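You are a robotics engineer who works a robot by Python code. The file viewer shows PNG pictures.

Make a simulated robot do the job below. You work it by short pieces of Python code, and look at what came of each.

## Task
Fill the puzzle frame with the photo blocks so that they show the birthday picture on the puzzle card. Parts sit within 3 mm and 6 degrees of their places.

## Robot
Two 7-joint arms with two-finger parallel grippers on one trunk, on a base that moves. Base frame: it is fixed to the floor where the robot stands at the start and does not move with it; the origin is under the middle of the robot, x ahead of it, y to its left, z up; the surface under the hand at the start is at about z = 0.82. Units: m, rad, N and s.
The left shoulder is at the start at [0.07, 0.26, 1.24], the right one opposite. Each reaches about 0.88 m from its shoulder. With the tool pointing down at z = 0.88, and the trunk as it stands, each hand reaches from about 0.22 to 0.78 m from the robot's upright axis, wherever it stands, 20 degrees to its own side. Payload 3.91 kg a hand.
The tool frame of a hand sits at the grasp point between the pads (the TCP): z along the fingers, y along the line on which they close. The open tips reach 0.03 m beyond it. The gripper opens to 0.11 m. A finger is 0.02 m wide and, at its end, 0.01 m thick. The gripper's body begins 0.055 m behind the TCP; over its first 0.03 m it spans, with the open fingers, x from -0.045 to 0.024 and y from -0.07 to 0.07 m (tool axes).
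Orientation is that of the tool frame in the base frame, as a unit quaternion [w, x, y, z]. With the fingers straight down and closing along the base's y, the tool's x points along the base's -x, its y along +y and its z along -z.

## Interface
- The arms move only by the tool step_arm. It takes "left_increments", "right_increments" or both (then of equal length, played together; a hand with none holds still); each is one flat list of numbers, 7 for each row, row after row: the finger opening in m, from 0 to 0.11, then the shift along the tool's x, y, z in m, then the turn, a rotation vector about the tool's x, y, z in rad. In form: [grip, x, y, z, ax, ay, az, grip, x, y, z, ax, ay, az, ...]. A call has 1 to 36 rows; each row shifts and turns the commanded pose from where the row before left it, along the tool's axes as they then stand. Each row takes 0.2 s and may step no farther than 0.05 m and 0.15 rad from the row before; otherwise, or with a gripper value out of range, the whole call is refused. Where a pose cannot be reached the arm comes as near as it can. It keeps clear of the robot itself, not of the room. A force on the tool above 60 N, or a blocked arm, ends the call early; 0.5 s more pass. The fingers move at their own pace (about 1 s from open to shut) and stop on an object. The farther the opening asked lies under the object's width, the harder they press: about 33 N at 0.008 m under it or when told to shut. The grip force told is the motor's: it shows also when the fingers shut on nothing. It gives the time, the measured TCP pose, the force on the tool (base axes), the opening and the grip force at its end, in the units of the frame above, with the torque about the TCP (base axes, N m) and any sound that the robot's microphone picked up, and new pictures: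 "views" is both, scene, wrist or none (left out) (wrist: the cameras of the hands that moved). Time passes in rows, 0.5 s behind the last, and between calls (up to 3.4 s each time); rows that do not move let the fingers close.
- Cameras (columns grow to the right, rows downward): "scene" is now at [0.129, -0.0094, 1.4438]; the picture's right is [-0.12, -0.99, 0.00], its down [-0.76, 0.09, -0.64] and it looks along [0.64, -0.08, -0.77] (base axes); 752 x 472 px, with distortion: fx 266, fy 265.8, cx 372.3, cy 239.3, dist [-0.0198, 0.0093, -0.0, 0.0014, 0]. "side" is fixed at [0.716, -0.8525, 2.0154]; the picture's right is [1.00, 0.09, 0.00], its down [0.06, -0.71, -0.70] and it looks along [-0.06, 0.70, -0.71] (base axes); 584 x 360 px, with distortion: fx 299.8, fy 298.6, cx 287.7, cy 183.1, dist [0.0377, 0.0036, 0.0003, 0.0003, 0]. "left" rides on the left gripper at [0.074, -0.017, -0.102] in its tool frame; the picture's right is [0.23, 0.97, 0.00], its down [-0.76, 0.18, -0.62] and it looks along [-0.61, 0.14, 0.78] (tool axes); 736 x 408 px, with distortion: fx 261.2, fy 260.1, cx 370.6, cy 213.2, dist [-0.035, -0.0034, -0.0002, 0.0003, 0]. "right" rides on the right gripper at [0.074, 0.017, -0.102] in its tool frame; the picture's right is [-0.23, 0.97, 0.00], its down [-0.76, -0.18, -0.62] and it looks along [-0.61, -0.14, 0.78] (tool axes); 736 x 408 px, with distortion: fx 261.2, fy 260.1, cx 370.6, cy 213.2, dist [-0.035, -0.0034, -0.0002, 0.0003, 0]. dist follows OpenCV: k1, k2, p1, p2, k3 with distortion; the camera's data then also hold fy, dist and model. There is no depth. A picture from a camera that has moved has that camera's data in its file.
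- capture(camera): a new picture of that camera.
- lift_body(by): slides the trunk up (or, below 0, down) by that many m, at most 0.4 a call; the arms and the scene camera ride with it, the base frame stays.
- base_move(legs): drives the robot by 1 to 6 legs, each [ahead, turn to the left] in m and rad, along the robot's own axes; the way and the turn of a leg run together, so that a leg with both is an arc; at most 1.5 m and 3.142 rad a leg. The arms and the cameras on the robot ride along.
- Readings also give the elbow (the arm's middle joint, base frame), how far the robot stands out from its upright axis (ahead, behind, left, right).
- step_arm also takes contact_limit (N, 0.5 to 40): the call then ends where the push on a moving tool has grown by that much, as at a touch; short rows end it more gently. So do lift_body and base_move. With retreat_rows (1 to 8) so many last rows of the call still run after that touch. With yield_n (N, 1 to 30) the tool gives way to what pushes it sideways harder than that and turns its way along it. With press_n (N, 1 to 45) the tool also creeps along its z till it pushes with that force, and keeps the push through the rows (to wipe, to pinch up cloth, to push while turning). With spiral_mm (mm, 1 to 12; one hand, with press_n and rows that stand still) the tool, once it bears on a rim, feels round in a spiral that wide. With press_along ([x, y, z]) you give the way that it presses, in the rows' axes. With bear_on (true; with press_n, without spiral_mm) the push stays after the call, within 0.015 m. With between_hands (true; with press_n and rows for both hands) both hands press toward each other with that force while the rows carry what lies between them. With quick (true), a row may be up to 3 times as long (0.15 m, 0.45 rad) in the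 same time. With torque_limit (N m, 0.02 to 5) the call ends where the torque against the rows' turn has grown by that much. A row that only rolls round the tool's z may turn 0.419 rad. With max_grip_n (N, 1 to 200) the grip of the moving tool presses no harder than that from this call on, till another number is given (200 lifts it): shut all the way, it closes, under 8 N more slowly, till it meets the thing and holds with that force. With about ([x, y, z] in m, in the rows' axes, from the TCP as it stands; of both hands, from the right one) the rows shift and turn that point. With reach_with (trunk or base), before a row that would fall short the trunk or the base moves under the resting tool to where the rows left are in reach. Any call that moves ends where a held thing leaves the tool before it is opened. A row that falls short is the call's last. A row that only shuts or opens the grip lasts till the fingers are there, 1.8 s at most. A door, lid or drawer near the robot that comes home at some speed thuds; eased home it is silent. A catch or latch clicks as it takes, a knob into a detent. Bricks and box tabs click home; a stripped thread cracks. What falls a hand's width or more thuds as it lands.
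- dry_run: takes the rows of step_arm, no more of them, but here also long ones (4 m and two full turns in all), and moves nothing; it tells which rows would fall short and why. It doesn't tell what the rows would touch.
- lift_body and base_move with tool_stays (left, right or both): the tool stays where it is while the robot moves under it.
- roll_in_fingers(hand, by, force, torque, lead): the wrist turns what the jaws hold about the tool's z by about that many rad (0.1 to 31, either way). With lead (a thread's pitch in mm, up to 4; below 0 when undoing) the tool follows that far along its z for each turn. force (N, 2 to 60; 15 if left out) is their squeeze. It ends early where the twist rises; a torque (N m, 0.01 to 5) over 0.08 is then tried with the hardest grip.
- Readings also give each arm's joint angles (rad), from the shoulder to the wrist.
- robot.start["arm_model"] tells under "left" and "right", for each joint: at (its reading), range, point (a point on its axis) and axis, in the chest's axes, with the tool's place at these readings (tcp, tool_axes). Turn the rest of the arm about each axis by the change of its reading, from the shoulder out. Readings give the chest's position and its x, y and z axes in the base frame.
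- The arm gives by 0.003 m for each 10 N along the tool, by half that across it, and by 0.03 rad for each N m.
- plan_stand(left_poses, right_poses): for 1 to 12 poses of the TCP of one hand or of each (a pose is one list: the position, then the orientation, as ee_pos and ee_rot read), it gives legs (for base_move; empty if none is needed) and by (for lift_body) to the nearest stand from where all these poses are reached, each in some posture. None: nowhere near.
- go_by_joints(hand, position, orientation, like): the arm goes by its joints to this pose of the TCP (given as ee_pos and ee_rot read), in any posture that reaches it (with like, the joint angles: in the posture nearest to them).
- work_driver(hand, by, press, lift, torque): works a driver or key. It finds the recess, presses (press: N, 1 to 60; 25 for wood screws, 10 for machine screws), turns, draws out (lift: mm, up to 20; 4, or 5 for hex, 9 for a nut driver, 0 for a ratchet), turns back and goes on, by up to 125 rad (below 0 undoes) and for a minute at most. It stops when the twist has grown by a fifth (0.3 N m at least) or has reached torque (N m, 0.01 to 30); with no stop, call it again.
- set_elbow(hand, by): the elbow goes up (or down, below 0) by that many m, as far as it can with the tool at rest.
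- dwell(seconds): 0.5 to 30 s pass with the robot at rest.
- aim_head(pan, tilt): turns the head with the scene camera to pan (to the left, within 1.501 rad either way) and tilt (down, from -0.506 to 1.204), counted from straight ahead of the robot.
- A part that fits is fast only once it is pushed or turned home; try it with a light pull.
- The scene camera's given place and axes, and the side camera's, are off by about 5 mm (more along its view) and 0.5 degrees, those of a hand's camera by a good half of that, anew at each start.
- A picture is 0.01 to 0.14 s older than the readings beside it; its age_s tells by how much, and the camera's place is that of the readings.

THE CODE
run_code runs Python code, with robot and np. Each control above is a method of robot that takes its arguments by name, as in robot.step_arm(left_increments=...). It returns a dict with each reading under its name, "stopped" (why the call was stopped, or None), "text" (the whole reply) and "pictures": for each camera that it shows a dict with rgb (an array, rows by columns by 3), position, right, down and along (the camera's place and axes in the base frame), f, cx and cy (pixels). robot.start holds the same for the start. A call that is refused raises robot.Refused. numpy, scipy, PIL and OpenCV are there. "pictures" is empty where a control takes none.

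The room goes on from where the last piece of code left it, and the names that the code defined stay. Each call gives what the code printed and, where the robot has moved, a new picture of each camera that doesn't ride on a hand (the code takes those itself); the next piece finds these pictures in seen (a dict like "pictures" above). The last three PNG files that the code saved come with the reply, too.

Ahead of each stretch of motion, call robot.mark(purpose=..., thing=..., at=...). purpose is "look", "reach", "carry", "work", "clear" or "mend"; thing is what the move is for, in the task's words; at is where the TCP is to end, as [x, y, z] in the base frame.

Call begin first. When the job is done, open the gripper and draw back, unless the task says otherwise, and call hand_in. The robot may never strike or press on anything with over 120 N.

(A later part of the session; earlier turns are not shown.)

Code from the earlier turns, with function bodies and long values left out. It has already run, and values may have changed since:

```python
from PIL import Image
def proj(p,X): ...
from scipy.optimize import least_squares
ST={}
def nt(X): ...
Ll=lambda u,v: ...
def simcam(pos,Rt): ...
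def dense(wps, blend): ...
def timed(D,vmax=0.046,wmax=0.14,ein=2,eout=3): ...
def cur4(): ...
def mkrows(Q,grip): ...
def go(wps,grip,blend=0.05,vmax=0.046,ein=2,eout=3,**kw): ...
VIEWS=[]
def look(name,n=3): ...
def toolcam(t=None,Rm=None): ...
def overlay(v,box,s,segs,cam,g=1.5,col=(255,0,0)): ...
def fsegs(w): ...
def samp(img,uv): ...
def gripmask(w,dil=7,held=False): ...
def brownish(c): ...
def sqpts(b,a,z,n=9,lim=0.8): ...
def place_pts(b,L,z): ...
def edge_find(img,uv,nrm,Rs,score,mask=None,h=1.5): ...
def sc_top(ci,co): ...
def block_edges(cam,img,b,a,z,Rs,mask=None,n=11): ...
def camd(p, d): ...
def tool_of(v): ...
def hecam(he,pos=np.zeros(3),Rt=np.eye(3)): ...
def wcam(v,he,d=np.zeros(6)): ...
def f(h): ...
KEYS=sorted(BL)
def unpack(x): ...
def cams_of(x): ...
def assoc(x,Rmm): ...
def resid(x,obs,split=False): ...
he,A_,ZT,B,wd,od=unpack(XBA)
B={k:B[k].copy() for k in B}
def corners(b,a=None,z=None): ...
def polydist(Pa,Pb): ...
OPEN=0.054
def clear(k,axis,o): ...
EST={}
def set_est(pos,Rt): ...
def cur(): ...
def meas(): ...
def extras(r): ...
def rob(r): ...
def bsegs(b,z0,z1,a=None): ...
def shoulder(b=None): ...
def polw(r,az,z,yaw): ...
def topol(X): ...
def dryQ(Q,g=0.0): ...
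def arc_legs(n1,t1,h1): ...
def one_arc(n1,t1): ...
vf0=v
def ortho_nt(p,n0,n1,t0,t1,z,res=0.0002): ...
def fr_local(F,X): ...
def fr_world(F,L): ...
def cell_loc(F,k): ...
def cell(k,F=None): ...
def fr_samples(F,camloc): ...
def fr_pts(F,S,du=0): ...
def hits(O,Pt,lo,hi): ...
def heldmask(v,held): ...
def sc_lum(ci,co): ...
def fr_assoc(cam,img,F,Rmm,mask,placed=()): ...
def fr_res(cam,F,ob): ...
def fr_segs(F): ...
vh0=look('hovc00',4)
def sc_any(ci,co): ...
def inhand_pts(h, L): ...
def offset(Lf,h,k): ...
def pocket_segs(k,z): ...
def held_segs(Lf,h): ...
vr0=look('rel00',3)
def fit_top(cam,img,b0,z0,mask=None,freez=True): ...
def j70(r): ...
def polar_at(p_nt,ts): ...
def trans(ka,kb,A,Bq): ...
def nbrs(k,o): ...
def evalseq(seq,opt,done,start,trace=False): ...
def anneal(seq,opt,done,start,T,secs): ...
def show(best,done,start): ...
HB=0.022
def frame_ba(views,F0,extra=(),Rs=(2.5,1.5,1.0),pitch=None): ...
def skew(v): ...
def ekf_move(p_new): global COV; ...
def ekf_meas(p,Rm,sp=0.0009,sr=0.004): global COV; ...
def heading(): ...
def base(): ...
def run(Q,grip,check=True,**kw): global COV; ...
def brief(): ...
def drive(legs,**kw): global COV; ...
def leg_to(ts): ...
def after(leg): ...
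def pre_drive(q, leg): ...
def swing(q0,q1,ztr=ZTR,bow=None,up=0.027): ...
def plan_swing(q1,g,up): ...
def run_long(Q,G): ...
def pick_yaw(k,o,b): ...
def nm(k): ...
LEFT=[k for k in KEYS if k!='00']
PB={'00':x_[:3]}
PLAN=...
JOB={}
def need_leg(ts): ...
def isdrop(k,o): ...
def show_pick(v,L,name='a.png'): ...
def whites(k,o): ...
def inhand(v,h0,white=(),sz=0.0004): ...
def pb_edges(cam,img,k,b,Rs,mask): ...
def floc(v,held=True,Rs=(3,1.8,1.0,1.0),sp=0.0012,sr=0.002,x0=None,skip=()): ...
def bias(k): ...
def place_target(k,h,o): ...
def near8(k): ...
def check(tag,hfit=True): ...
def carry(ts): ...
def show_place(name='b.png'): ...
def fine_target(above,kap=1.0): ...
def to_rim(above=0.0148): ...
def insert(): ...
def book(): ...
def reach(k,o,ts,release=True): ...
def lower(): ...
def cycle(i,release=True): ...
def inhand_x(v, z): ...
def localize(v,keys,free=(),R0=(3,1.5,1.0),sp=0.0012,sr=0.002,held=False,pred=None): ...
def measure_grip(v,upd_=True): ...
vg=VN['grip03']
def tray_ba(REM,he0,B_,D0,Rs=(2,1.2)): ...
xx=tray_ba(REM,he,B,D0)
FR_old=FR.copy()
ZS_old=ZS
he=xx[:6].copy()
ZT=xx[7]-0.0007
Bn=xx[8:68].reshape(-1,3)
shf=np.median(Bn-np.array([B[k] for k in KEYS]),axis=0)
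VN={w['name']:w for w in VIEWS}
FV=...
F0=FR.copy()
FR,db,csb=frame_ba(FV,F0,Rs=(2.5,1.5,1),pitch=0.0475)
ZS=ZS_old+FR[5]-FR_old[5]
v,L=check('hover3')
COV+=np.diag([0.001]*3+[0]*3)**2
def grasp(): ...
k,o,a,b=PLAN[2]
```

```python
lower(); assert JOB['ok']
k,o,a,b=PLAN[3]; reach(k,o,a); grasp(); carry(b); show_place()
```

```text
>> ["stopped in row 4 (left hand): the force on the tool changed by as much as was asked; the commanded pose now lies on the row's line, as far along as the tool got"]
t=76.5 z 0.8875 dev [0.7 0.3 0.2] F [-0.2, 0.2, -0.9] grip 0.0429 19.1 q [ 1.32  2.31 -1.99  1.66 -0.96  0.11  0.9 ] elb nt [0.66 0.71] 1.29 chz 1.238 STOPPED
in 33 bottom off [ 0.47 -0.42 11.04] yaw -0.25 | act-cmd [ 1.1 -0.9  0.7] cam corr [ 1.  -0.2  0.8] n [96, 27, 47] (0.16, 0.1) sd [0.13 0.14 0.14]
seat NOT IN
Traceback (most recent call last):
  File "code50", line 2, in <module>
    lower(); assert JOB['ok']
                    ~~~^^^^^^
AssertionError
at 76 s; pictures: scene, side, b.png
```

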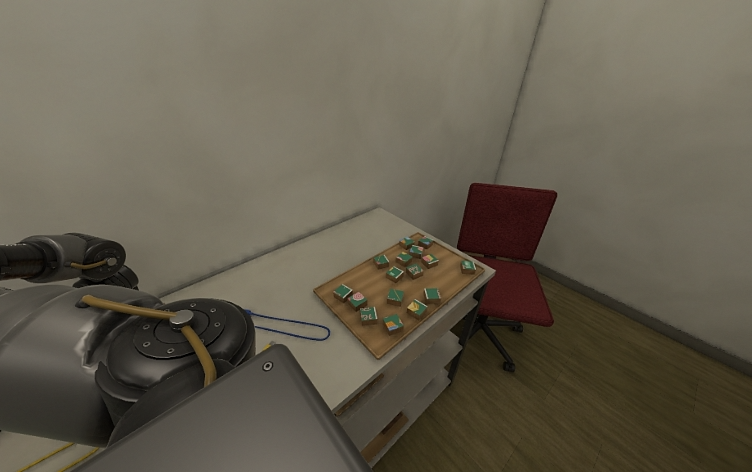

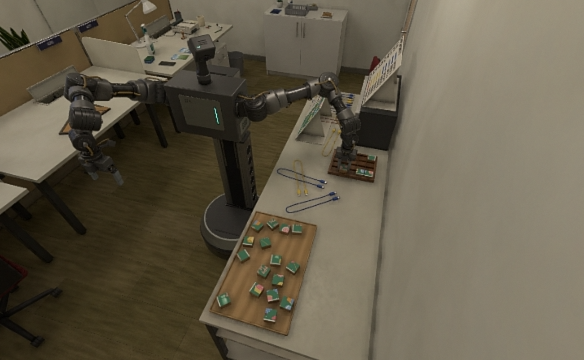

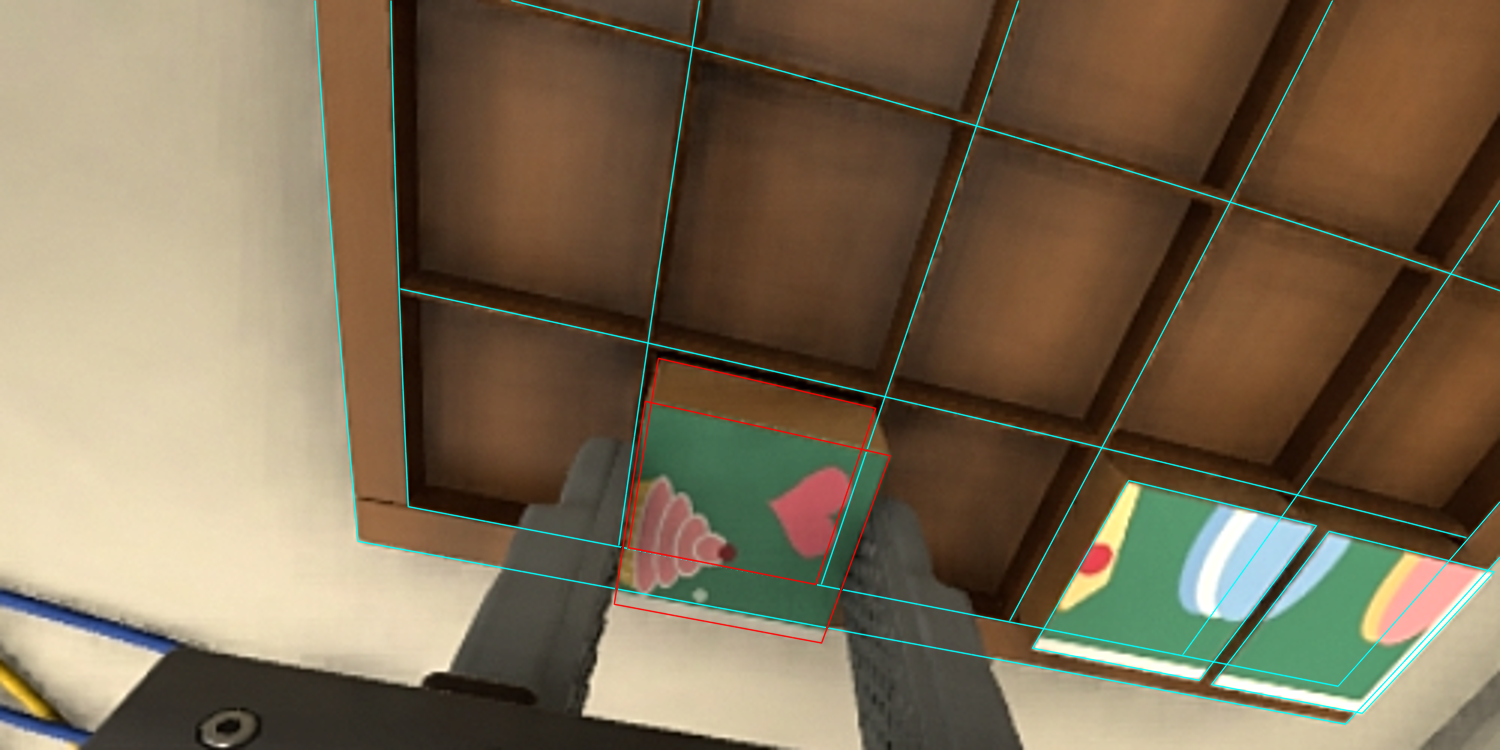

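```python
def bias(k): return 0.0006*np.array([-1*(k[0]=='0')+1*(k[0]=='4'),-1*(k[1]=='0')+1*(k[1]=='3'),0])
def insert():
    k,o=JOB['k'],JOB['o']; drop=isdrop(k,o); g=0.03-JOB['h'][2]; off=JOB['last'][2]
    tg=fine_target(g+0.0002 if drop else -0.0003); c=cur4(); z1=c[2]-(0.001 if off[2]>13.5 else -0.0005)
    n=3 if drop else 4
    Q=np.array([np.r_[tg[:2],z,tg[3]] for z in np.linspace(z1,tg[2],n)])
    r=run(Q,0.0,contact_limit=8); check('in')
    off=JOB['last'][2]; JOB['ok']=off[2]<(g*1000+2.0 if drop else 2.0) and np.abs(off[:2]).max()<1.8; print('drop' if drop else 'seat','ok' if JOB['ok'] else 'NOT IN')
def carry(ts):
    k,o=JOB['k'],JOB['o']; leg=need_leg(ts); tg=place_target(k,JOB['h'],o)
    q1=tg+[0,0,0.036 if leg else 0.028,0]
    if leg: q1=pre_drive(q1,leg)
    Q=plan_swing(q1,0.0,0.03)
    robot.mark(purpose='carry',thing=nm(k),at=tg[:3].tolist())
    r=run_long(Q,0.0); assert not r['stopped'],r['stopped']
    if leg: r=drive([leg]); assert not r['stopped']
    v,L=check('hover'); ekf_meas(L['p'],L['R']); JOB['settled']=bool(leg)
def to_rim(above=0.0145):
    tg=fine_target(above,1.0 if JOB['settled'] else 0.6); c=cur4(); mid=tg.copy(); mid[2]=max(c[2]-0.45*(c[2]-tg[2]),min(c[2]-0.002,tg[2]+0.011))
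    Q=timed(dense([c,mid,tg],0.003),vmax=0.014,ein=1,eout=1)
    r=run(Q,0.0); assert not r['stopped']; check('rim')
def lower():
    v,L,off,dy=JOB['last']
    assert max(m for m in L['med'] if m is not None)<0.6 and L['sd'][:2].max()<0.0006,(L['med'],L['sd'])
    to_rim(); insert(); show_place()
robot.mark(purpose='mend',thing=nm('33'),at=place_target('33',JOB['h'],1)[:3].tolist())
insert(); show_place()
```

```text
t=77.6 z 0.8767 dev [0.2 0.5 0.5] F [1.2, -2.0, 0.3] grip 0.0429 19.2 q [ 1.34  2.31 -2.02  1.66 -0.94  0.1   0.9 ] elb nt [0.66 0.71] 1.28 chz 1.238 
in 33 bottom off [-0.34  0.67  0.83] yaw -0.05 | act-cmd [ 0.6 -0.8  1.6] cam corr [ 0.4 -0.2  0.5] n [92, 21, 47] (0.15, 0.11) sd [0.12 0.15 0.13]
seat ok
at 78 s; pictures: scene, side, b.png
```

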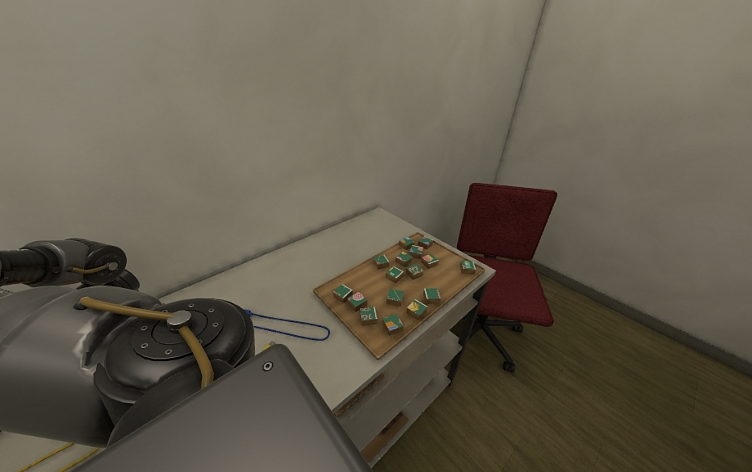

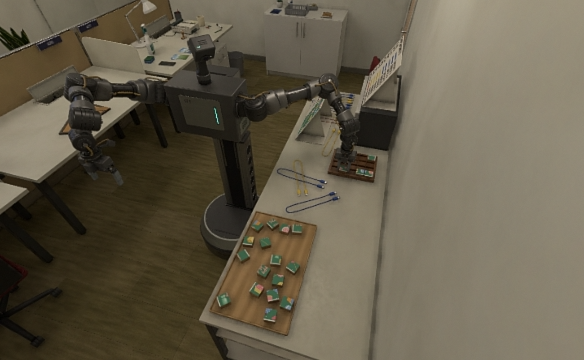

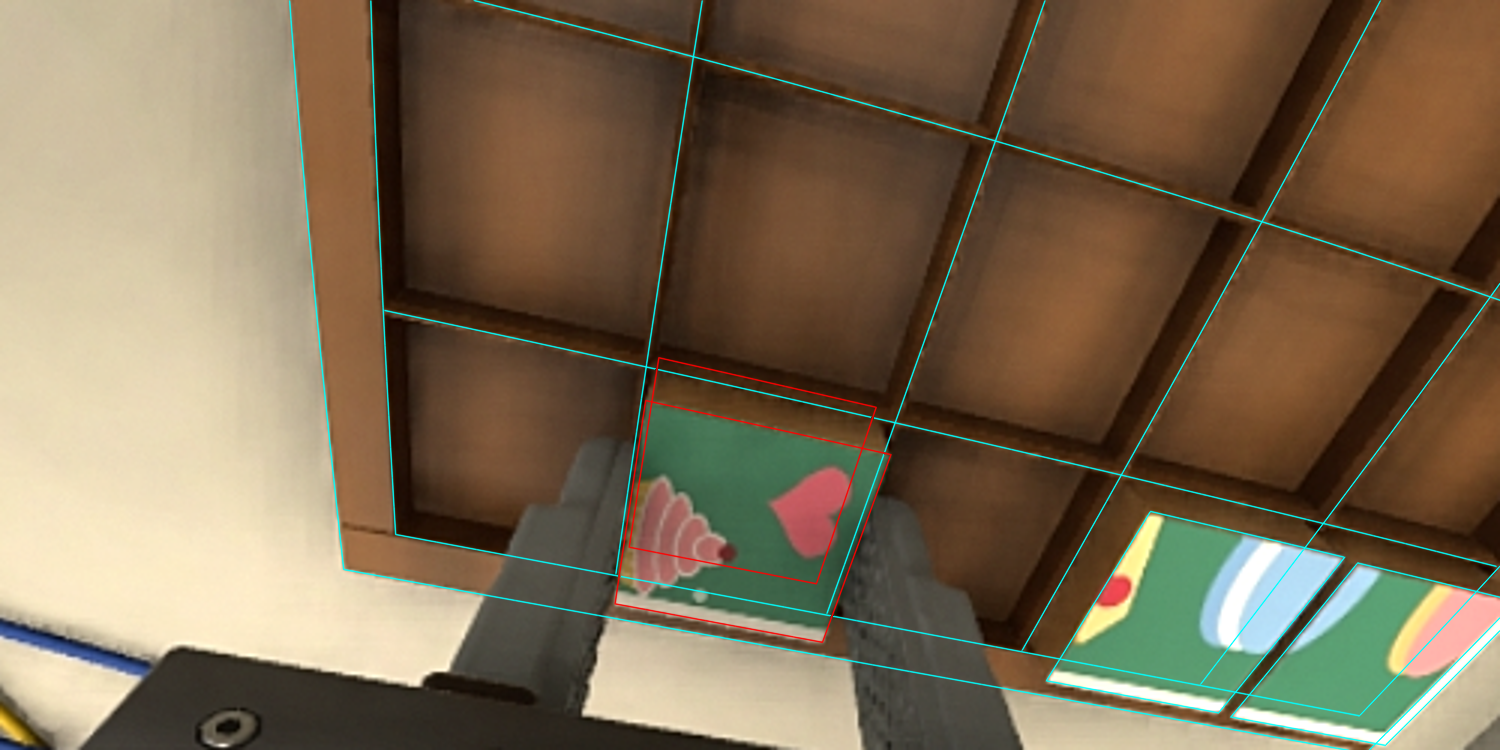

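```python
k,o,a,b=PLAN[3]; reach(k,o,a); grasp(); carry(b); show_place()
```

```text
released 33 off [-0.35  0.25] yaw 0.21 top z-ZS 0.1 51
t=82.7 z 0.8983 dev [-2.4  2.4  1.3] F [-0.3, -0.2, -0.8] grip 0.054 0.0 q [ 1.64  0.73 -1.98  1.5  -1.21  0.07  0.91] elb nt [0.59 0.18] 1.25 chz 1.238 
reach 23 cam corr [ 0.5 -0.  -0.7] block moved [0.  0.8] 0.5 deg n 182 44 med 0.28 innov [-1.2  0.7  0.8  0.7 -2.2  0.9]
t=84.8 z 0.8711 dev [-1.4  1.1  0.5] F [-0.1, 0.7, 1.4] grip 0.0431 18.5 q [ 1.58  0.72 -1.99  1.46 -1.17  0.05  0.89] elb nt [0.59 0.17] 1.23 chz 1.239 
grasp 23 exec err [-1.   0.5  0.1] in tool [ 0.4  0.3 21.5] coarse x 0.3 q 14 -> [ 0.3 -0.  21.5 -0.  -0.1  0.4] [0.04, -0.04, 0.2, 0.18, -0.66] others 109 0.39
Traceback (most recent call last):
  File "code52", line 2, in <module>
    k,o,a,b=PLAN[3]; reach(k,o,a); grasp(); carry(b); show_place()
                                   ~~~~~^^
  File "code49", line 12, in grasp
    measure_grip(look('grip'+k))
    ~~~~~~~~~~~~^^^^^^^^^^^^^^^^
  File "code44", line 50, in measure_grip
    JOB['h']=h; JOB['grip']=(v,L2); assert abs(h[0]-t[0])<0.0015 and q>15
                                           ^^^^^^^^^^^^^^^^^^^^^^^^^^^^^^
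AssertionError
at 85 s; pictures: scene, side, a.png
```

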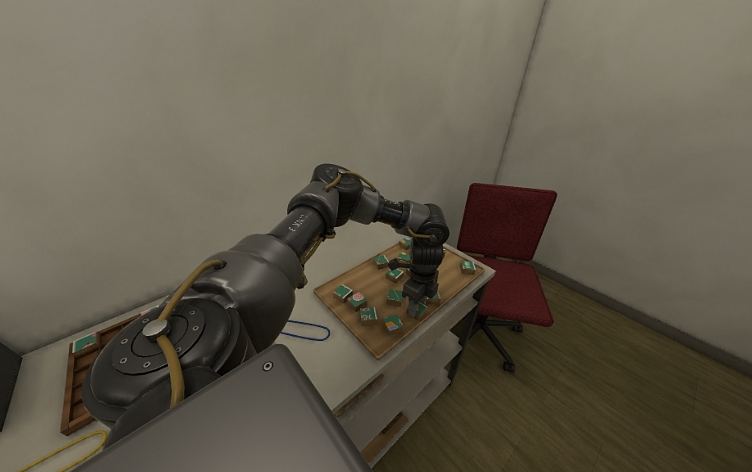

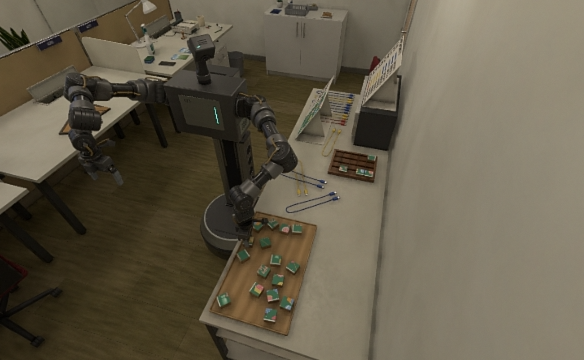

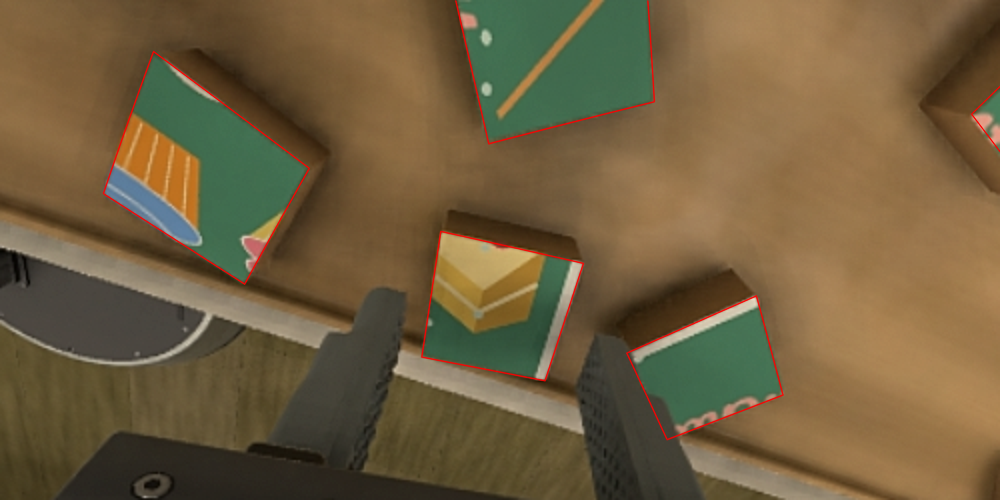

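```python
VN={w['name']:w for w in VIEWS}
def inhand_size(v,z0):
    # the block's own outline, fingers masked, depth free
    tc=hecam(he); a=A_/2; x0,_=inhand_x(v,z0); h=np.array([x0,-0.0001,z0,0,0,0.]); s=np.linspace(-0.85,0.85,17)*a; sx=np.linspace(0.6,0.92,6)*a
    G=[([(a,y,0) for y in s],(0,1,0),(1,0,0)),([(-a,y,0) for y in s*0.9],(0,1,0),(-1,0,0)),([(x_,a,0) for x_ in sx],(1,0,0),(0,1,0)),([(x_,-a,0) for x_ in sx],(1,0,0),(0,-1,0))]
    Ls=np.vstack([g[0] for g in G]); Ts=np.vstack([[g[1]]*len(g[0]) for g in G]); Ns=np.vstack([[g[2]]*len(g[0]) for g in G]); Ws=np.concatenate([[i]*len(g[0]) for i,g in enumerate(G)])
    for Rs in(2,1.5):
        uv=proj(tc,inhand_pts(h,Ls)); t=proj(tc,inhand_pts(h,Ls+1e-4*Ts))-uv; t/=np.linalg.norm(t,axis=1,keepdims=True); nr=np.c_[t[:,1],-t[:,0]]
        nr*=np.sign(((proj(tc,inhand_pts(h,Ls+1e-4*Ns))-uv)*nr).sum(1))[:,None]
        e,ok,q=edge_find(v['rgb'],uv,nr,Rs,sc_any); ok&=q>14
        f=lambda h:np.r_[rob((((proj(tc,inhand_pts(h,Ls))-e)*nr).sum(1)/0.6)[ok]),(h-[x0,-0.0001,z0,0,0,0])/[0.003,0.0005,0.003,0.001,0.001,0.008]]
        h=least_squares(f,h,x_scale=0.001).x
    return (h[:3]*1000).round(1)
for k,z0 in(('00',0.020),('13',0.0215),('03',0.0205),('33',0.0226),('23',0.0215)):
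    print(k,z0,[ (n,inhand_size(VN[n],z0).tolist()) for n in VN if n in('grip'+k,'in'+k,'seat00b' if k=='00' else '')])
for n in('hov13','hov03','hov33','hov23'):
    k=n[3:]; keys=[q for q in KEYS if q not in ['00','13','03','33','23'][:['00','13','03','33','23'].index(k)]]
    L=localize(VN[n],keys,[k]); x_,n_=fit_top(L['cam'],VN[n]['rgb'],L['B'][k],ZT,gripmask(0.054,3),True); print(n,'own top - ZT %.1f'%((x_[3]-ZT)*1000),n_)
```

```text
00 0.02 [('grip00', [1.0, -0.1, 19.6]), ('seat00b', [1.3, -0.1, 18.9])]
13 0.0215 [('grip13', [0.5, -0.1, 21.7]), ('in13', [0.9, -0.1, 21.1])]
03 0.0205 [('grip03', [1.1, -0.1, 20.4]), ('in03', [1.2, -0.2, 20.5])]
33 0.0226 [('grip33', [-0.8, -0.2, 23.8]), ('in33', [1.0, -0.0, 21.1])]
23 0.0215 [('grip23', [0.2, -0.1, 21.7])]
hov13 own top - ZT -0.2 54
hov03 own top - ZT -0.2 58
hov33 own top - ZT -0.7 51
hov23 own top - ZT -0.3 44
at 85 s; pictures: none, as the robot has not moved
```

```python
def measure_grip(v,upd_=True):
    k,o=JOB['k'],JOB['o']; L2=localize(v,LEFT,R0=(2.5,1.5,1.0),held=True,pred=JOB.get('pred'))
    vh,Lh=JOB['hov']; x_,n_=fit_top(Lh['cam'],vh['rgb'],B[k],ZT,gripmask(OPEN,3),True); zt=ZT+0.8*(x_[3]-ZT)
    t=L2['R'].T@(np.r_[0.8*x_[:2]+0.2*B[k][:2],zt]-L2['p']); x0,q=inhand_x(v,t[2])
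    h,res_=inhand(v,np.r_[x0,0,t[2],0,0,0],whites(k,o),0.0003 if L2['n']>30 else 0.0005)
    h[1]=0.5*(h[1]-0.0001)
    print('grasp',k,'exec err',((L2['p']-EST['p'])*1000).round(1),'own top %.1f'%((x_[3]-ZT)*1000),'in tool',(t*1000).round(1),'coarse x %.1f q %.0f'%(x0*1000,q),'->',(h*1000).round(1),res_,'others',L2['n'],'%.2f'%L2['med'])
    if upd_: ekf_meas(L2['p'],L2['R'])
    JOB['h']=h; JOB['grip']=(v,L2); assert abs(h[0]-t[0])<0.0015 and q>8
measure_grip(JOB['grip'][0],False)
carry(PLAN[3][3]); show_place()
```

```text
grasp 23 exec err [-0.7  0.4  0.1] own top -0.3 in tool [ 0.4  0.3 21.7] coarse x 0.2 q 14 -> [ 0.2 -0.1 21.7 -0.  -0.3  0.3] [0.02, -0.14, 0.16, 0.13, -0.73] others 109 0.39
t=89.4 z 0.9039 dev [ 1.9  0.7 -0.1] F [0.6, -0.4, -0.4] grip 0.0431 18.8 q [ 1.28  2.23 -1.95  1.45 -0.98  0.24 -0.75] elb nt [0.68 0.68] 1.29 chz 1.240 
hover 23 bottom off [ 1.35 -0.17 28.74] yaw 0.07 | act-cmd [ 1.2 -0.9  0.8] cam corr [ 0.3  0.2 -0.8] n [71, 122, 37] (0.16, 0.11) sd [0.17 0.14 0.2 ]
at 89 s; pictures: scene, side, b.png
```

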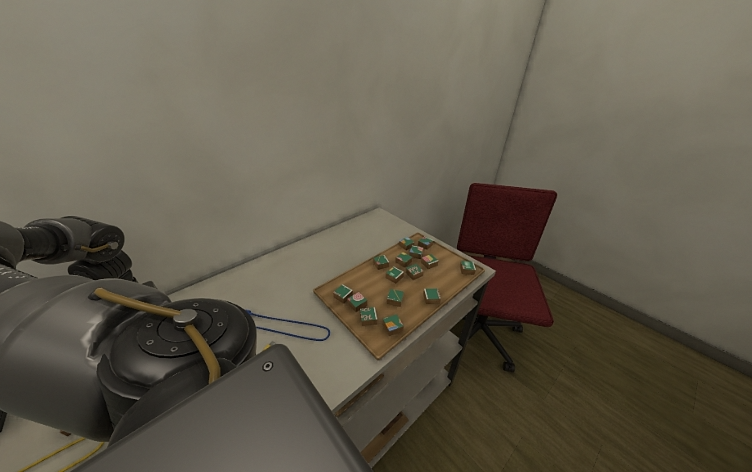

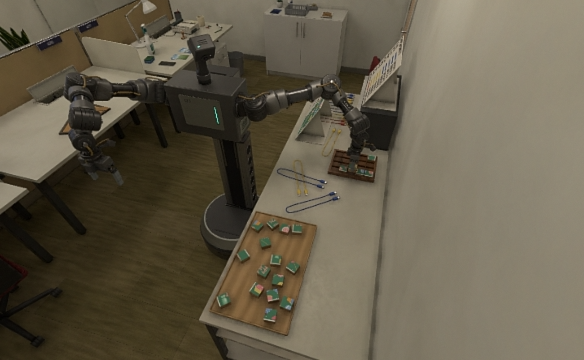

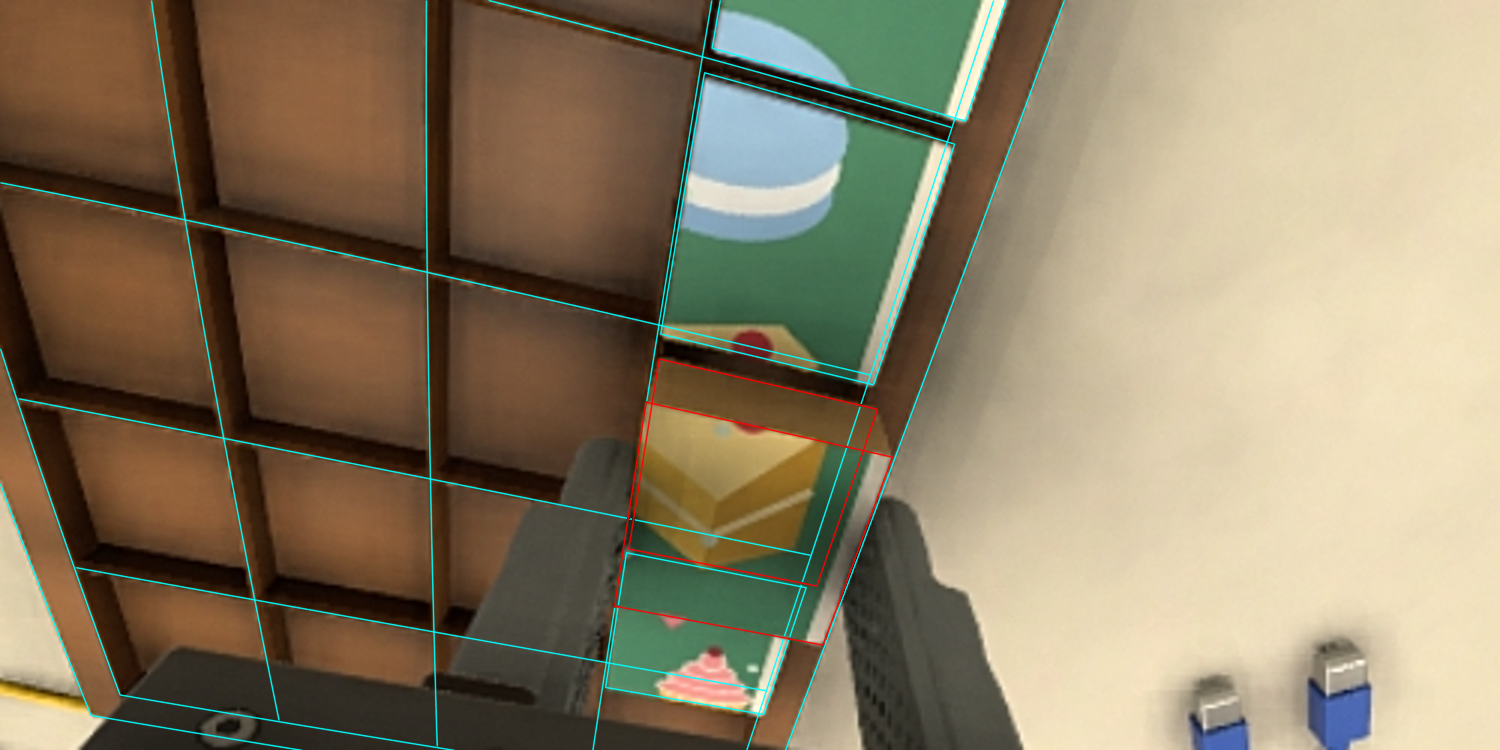

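```python
def check(tag,hfit=True):
    k,o=JOB['k'],JOB['o']; v=look(tag+k); L=floc(v); z=L['p']-EST['p']
    h,res_=inhand(v,JOB['h'],whites(k,o)+('-x',),0.00005); dh=(h-JOB['h'])*1000
    if abs(dh[0])>0.35: print('   in-hand change',dh.round(1),res_); JOB['h'][0]=h[0]
    off,dy=offset(L,JOB['h'],k); off[2]-=(ZS-HB-FR[6])*1000
    print(tag,k,'bottom off',off.round(2),'yaw %.2f'%dy,'| act-cmd',(z*1000).round(1),'cam corr',(L['d'][:3]*1000).round(1),'n',L['n'],L['med'],'sd',(L['sd']*1000).round(2))
    JOB['last']=(v,L,off,dy); return v,L
def brief():
    p,Rm=meas()
    print('   t=%.1f'%ST['time'],'z %.4f'%p[2],'F',ST['left_contact_force'],'grip',ST['left_grip_width'],ST['left_grip_force'],'q',np.round(ST['left_joint angles'],2),'elb',nt(np.array(ST['left_elbow'])).round(2),'%.2f'%ST['left_elbow'][2],'STOPPED' if ST['stopped'] else '')
lower(); assert JOB['ok']; show_place('c.png')
k,o,a,b=PLAN[4]; reach(k,o,a); grasp(); carry(b); show_place()
```

```text
t=90.3 z 0.8902 F [-0.7, 0.1, -1.0] grip 0.0431 18.9 q [ 1.31  2.22 -2.    1.44 -0.96  0.23 -0.75] elb [0.68 0.68] 1.28 
rim 23 bottom off [ 0.58  0.29 14.71] yaw 0.04 | act-cmd [ 1.  -0.7  0.4] cam corr [ 1.5 -0.7  0.2] n [72, 116, 34] (0.16, 0.1) sd [0.15 0.12 0.18]
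   t=91.5 z 0.8752 F [-0.5, -0.6, 0.8] grip 0.0431 18.8 q [ 1.35  2.2  -2.05  1.42 -0.93  0.22 -0.75] elb [0.68 0.68] 1.27 
in 23 bottom off [-0.22  0.47  0.04] yaw 0.14 | act-cmd [ 0.8 -0.8  0.6] cam corr [0.6 0.8 0.7] n [66, 117, 33] (0.17, 0.14) sd [0.14 0.11 0.17]
seat ok
released 23 off [-0.53  0.37] yaw -0.50 top z-ZS -0.1 44
   t=96.0 z 0.8978 F [-0.1, -0.2, -0.2] grip 0.0542 0.1 q [ 1.56  1.2  -1.8   1.73 -1.33 -0.05  0.48] elb [0.71 0.32] 1.22 
reach 21 cam corr [ 0.6 -0.2 -1.8] block moved [ 0.1 -0.2] 0.1 deg n 263 57 med 0.17 innov [-0.6  0.1 -0.3 -2.2 -1.7  2.1]
   t=97.8 z 0.8725 F [-0.2, 0.2, 0.3] grip 0.0434 18.5 q [ 1.48  1.18 -1.82  1.69 -1.24 -0.07  0.46] elb [0.7  0.31] 1.22 
grasp 21 exec err [-0.2  1.1  0. ] own top -0.6 in tool [-0.1  1.1 22.1] coarse x -0.5 q 39 -> [-0.6 -0.  21.8  0.  -0.6 -5.5] [-0.04, -0.08, -0.23, -0.38, -1.01] others 134 0.18
   t=102.1 z 0.9053 F [0.0, -0.5, 0.7] grip 0.0434 19.1 q [ 1.27  2.31 -2.1   1.32 -0.87  0.37 -0.93] elb [0.66 0.71] 1.29 
hover 21 bottom off [ 0.19 -0.39 28.19] yaw -0.05 | act-cmd [ 0.  -0.4  0.2] cam corr [ 0.8 -1.3  0.7] n [43, 41, 81] (0.21, 0.14) sd [0.15 0.19 0.17]
at 102 s; pictures: scene, side, c.png, a.png, b.png
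```

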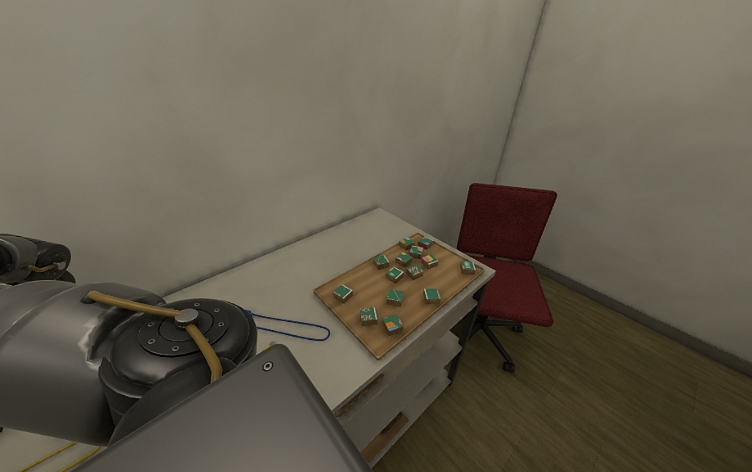

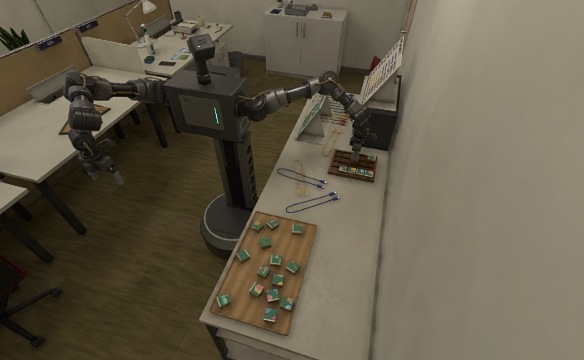

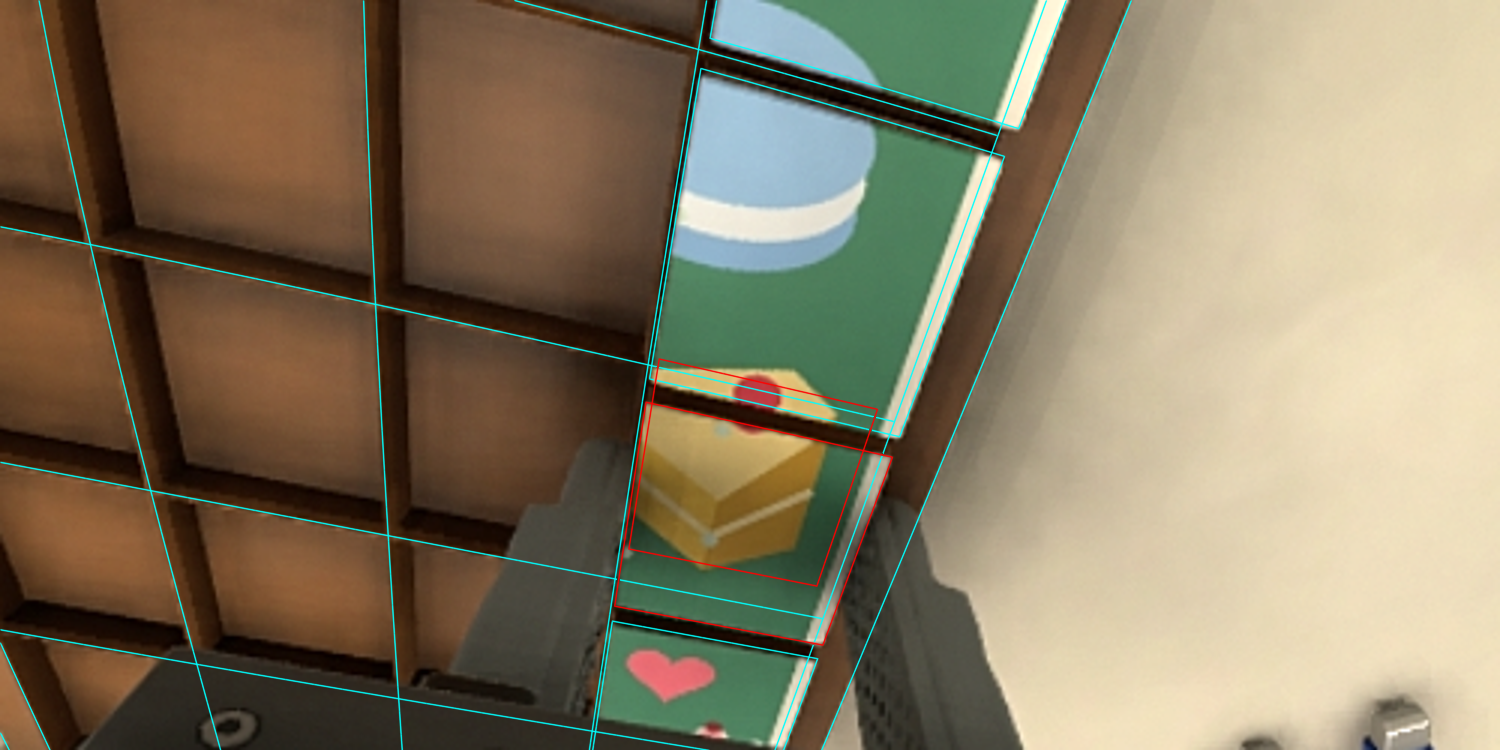

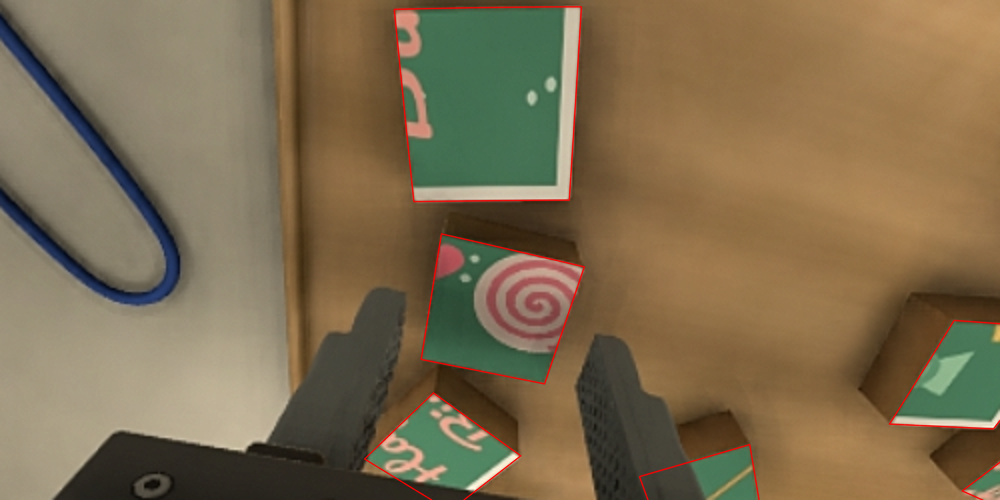

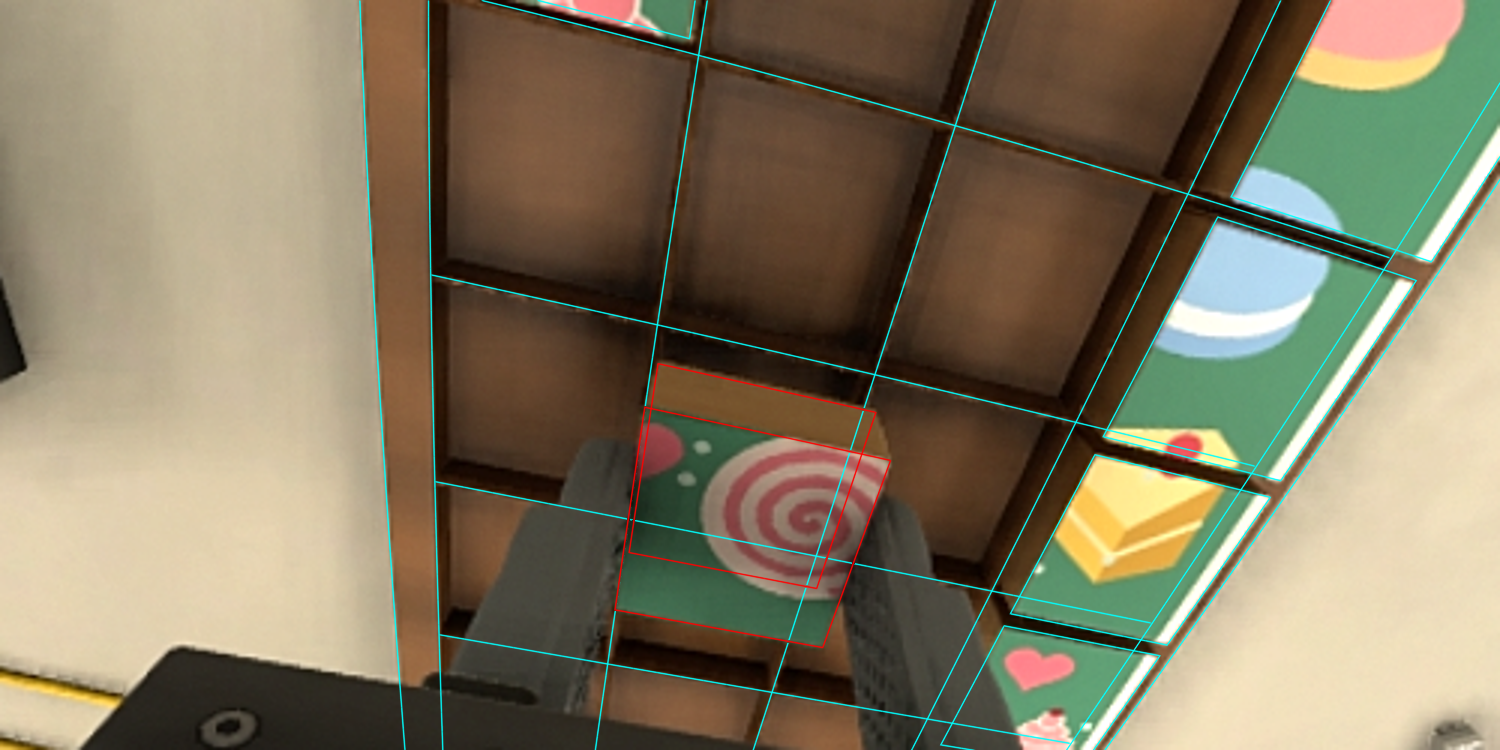

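```python
import os
_show_pick=show_pick
def show_pick(v,L,name=None): pass
def show_place(name='b.png',s=2):
    v,L=JOB['last'][:2]; segs=list(fr_segs(FR))
    segs=[(a+(b-a)*i/4,a+(b-a)*(i+1)/4) for a,b in segs for i in range(4)]
    bx=(90,0,650,250)
    im=overlay(v,bx,s,segs,L['cam'],1.8,(0,255,255)); im2=overlay(v,bx,s,held_segs(L,JOB['h']),L['cam'],1.8,(255,0,0))
    im0=overlay(v,bx,s,[],L['cam'],1.8); ch=(im2!=im0).any(-1,keepdims=True)
    Image.fromarray(np.where(ch,im2,im)).save(name)
def nxt(i):
    lower(); assert JOB['ok']
    k,o,a,b=PLAN[i]; reach(k,o,a); grasp(); carry(b); show_place()
nxt(5)
```

```text
t=102.9 z 0.8907 F [-0.8, 0.5, 0.2] grip 0.0434 19.0 q [ 1.3   2.3  -2.14  1.3  -0.85  0.36 -0.94] elb [0.66 0.71] 1.28 
rim 21 bottom off [ 0.12  0.7  14.74] yaw 0.01 | act-cmd [0.2 0.5 0.3] cam corr [0.5 0.4 0. ] n [36, 41, 82] (0.22, 0.16) sd [0.15 0.17 0.16]
   t=104.2 z 0.8760 F [-0.1, 1.2, 0.0] grip 0.0434 19.0 q [ 1.34  2.28 -2.18  1.28 -0.84  0.34 -0.94] elb [0.66 0.71] 1.27 
in 21 bottom off [-0.33 -0.55 -0.4 ] yaw 0.01 | act-cmd [-0.1 -0.1  0.1] cam corr [ 1.3 -1.1  0.4] n [27, 40, 66] (0.2, 0.25) sd [0.14 0.16 0.16]
seat ok
released 21 off [ 0.44 -0.21] yaw -0.06 top z-ZS -1.0 57
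   t=109.4 z 0.8985 F [-0.6, 0.4, -0.2] grip 0.054 0.0 q [ 1.56  0.65 -2.04  0.72 -1.24  0.35  0.26] elb [0.57 0.16] 1.22 
reach 43 cam corr [-0.1 -1.2 -1.1] block moved [0. 0.] 0.2 deg n 299 52 med 0.23 innov [-0.6  0.7  0.7 -1.9 -0.8 -6.3]
   t=111.4 z 0.8720 F [0.1, 0.1, -0.8] grip 0.0431 18.1 q [ 1.5   0.63 -2.05  0.66 -1.19  0.36  0.26] elb [0.56 0.16] 1.20 
grasp 43 exec err [-0.2  0.8  0.4] own top -0.2 in tool [-0.1  0.5 21.7] coarse x -6.0 q 27 -> [-6.5 -0.1 21.8  0.  -0.  -0.9] [-0.0, None, 0.08, -0.99, None] others 215 0.28
Traceback (most recent call last):
  File "code56", line 15, in <module>
    nxt(5)
    ~~~^^^
  File "code56", line 14, in nxt
    k,o,a,b=PLAN[i]; reach(k,o,a); grasp(); carry(b); show_place()
                                   ~~~~~^^
  File "code49", line 12, in grasp
    measure_grip(look('grip'+k))
    ~~~~~~~~~~~~^^^^^^^^^^^^^^^^
  File "code54", line 10, in measure_grip
    JOB['h']=h; JOB['grip']=(v,L2); assert abs(h[0]-t[0])<0.0015 and q>8
                                           ^^^^^^^^^^^^^^^^^^^^^^^^^^^^^
AssertionError
at 111 s; pictures: scene, side, b.png
```

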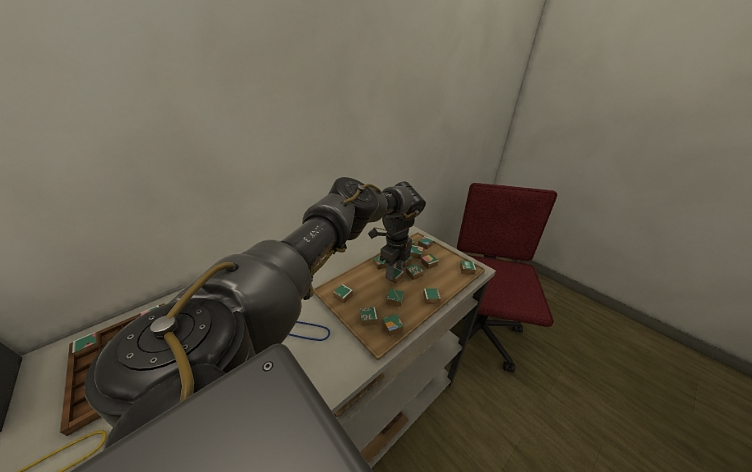

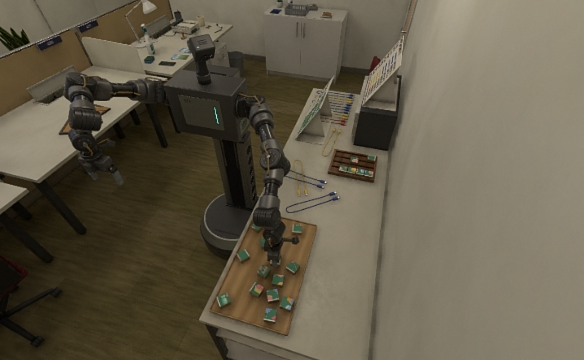

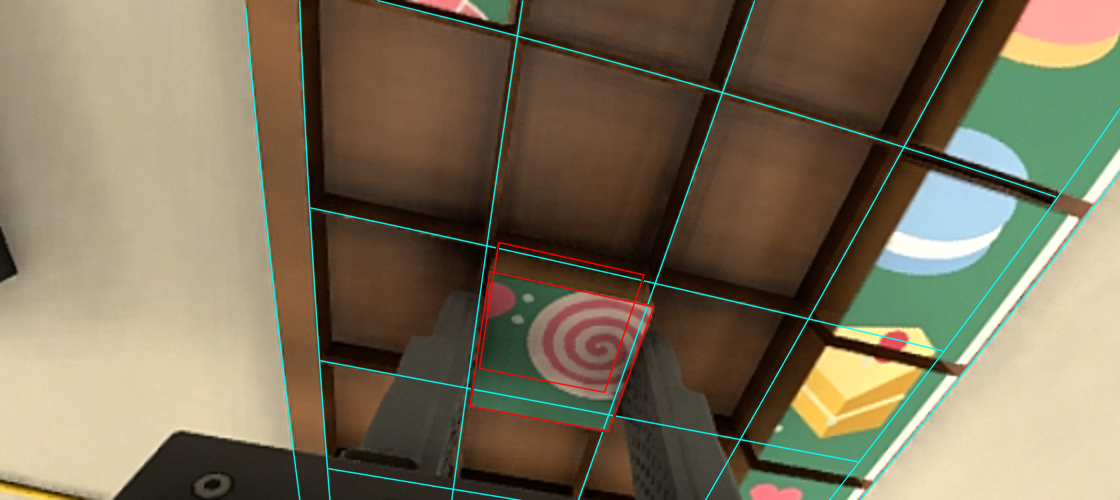

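```python
def inhand_x(v,z,xc=0.0,w=0.002):
    tc=hecam(he); ys=np.linspace(-0.8,0.8,21)*A_/2; xs=xc+np.arange(-w,w,0.0001); sc=[]
    for x_ in xs:
        ci=samp(v['rgb'],proj(tc,np.c_[np.full(21,x_+A_/2-0.0007),ys,np.full(21,z)])); co=samp(v['rgb'],proj(tc,np.c_[np.full(21,x_+A_/2+0.0007),ys,np.full(21,z)]))
        sc.append(np.mean(np.minimum(np.linalg.norm(ci-co,axis=1),70)*(1-0.7*brownish(ci))*brownish(co)))
    sc=np.array(sc); w=np.maximum(sc-0.8*sc.max(),0)*(np.abs(xs-xs[sc.argmax()])<0.0015); return float((xs*w).sum()/w.sum()),float(sc.max())
measure_grip(JOB['grip'][0],False)
v,L=JOB['grip']; Image.fromarray(overlay(v,(270,90,480,240),5,held_segs(L,JOB['h']),L['cam'],1.8)).save('a.png')
```

```text
grasp 43 exec err [-0.1  0.6  0.3] own top -0.2 in tool [-0.1  0.5 21.7] coarse x 0.1 q 25 -> [ 0.  -0.1 21.9  0.1  0.4  0.1] [0.07, None, 0.28, 0.63, -0.49] others 215 0.28
at 111 s; pictures: a.png
```

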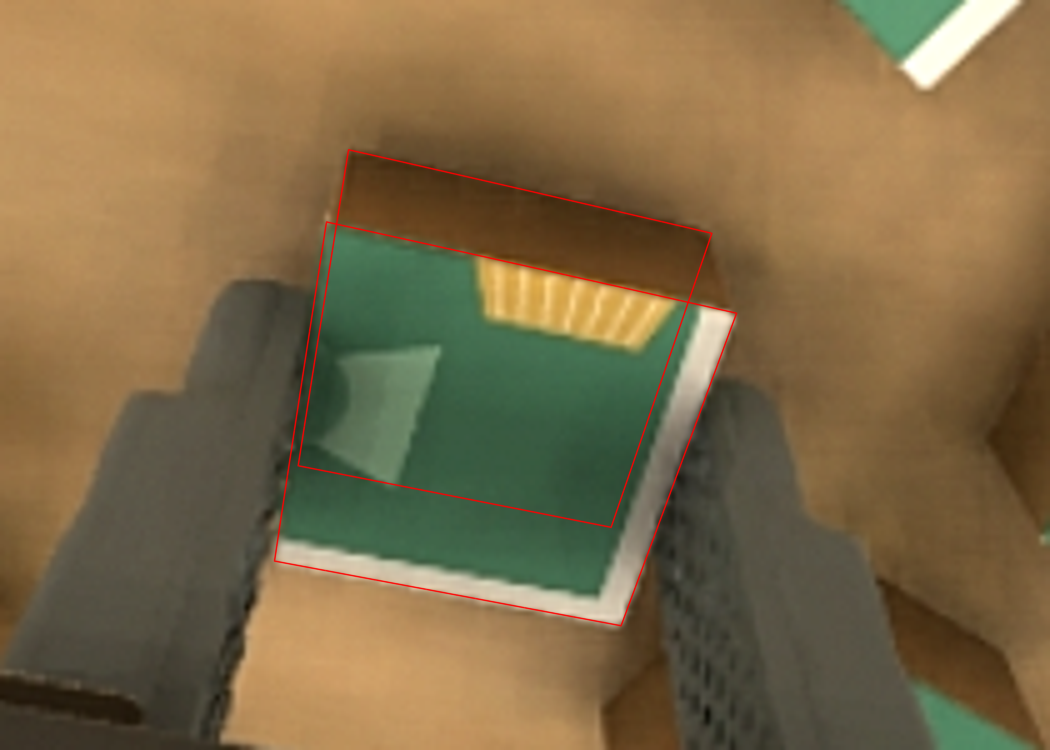

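```python
def insert(gain=0.75):
    k,o=JOB['k'],JOB['o']; drop=isdrop(k,o); g=0.03-JOB['h'][2]; off=JOB['last'][2]
    tg=fine_target(g+0.0002 if drop else -0.0003); c=cur4(); z1=c[2]-(0.001 if off[2]>13.5 else -0.0005)
    tg[:2]=c[:2]+(gain if off[2]>13.5 else 1.0)*(tg[:2]-c[:2])
    n=3 if drop else 4
    Q=np.array([np.r_[tg[:2],z,tg[3]] for z in np.linspace(z1,tg[2],n)])
    r=run(Q,0.0,contact_limit=8); check('in')
    off=JOB['last'][2]; JOB['ok']=off[2]<(g*1000+2.0 if drop else 2.0) and np.abs(off[:2]).max()<1.8; print('drop' if drop else 'seat','ok' if JOB['ok'] else 'NOT IN')
carry(PLAN[5][3]); show_place()
```

```text
t=115.7 z 0.9025 F [0.0, 0.5, -0.1] grip 0.0431 18.4 q [ 1.3   2.42 -1.94  1.87 -0.98  0.04 -0.59] elb [0.63 0.74] 1.30 
hover 43 bottom off [ 1.51  0.8  27.54] yaw -0.20 | act-cmd [ 0.9  0.  -0.5] cam corr [ 1.3 -1.1  1.1] n [62, 69, 32] (0.16, 0.13) sd [0.18 0.15 0.21]
at 116 s; pictures: scene, side, b.png
```

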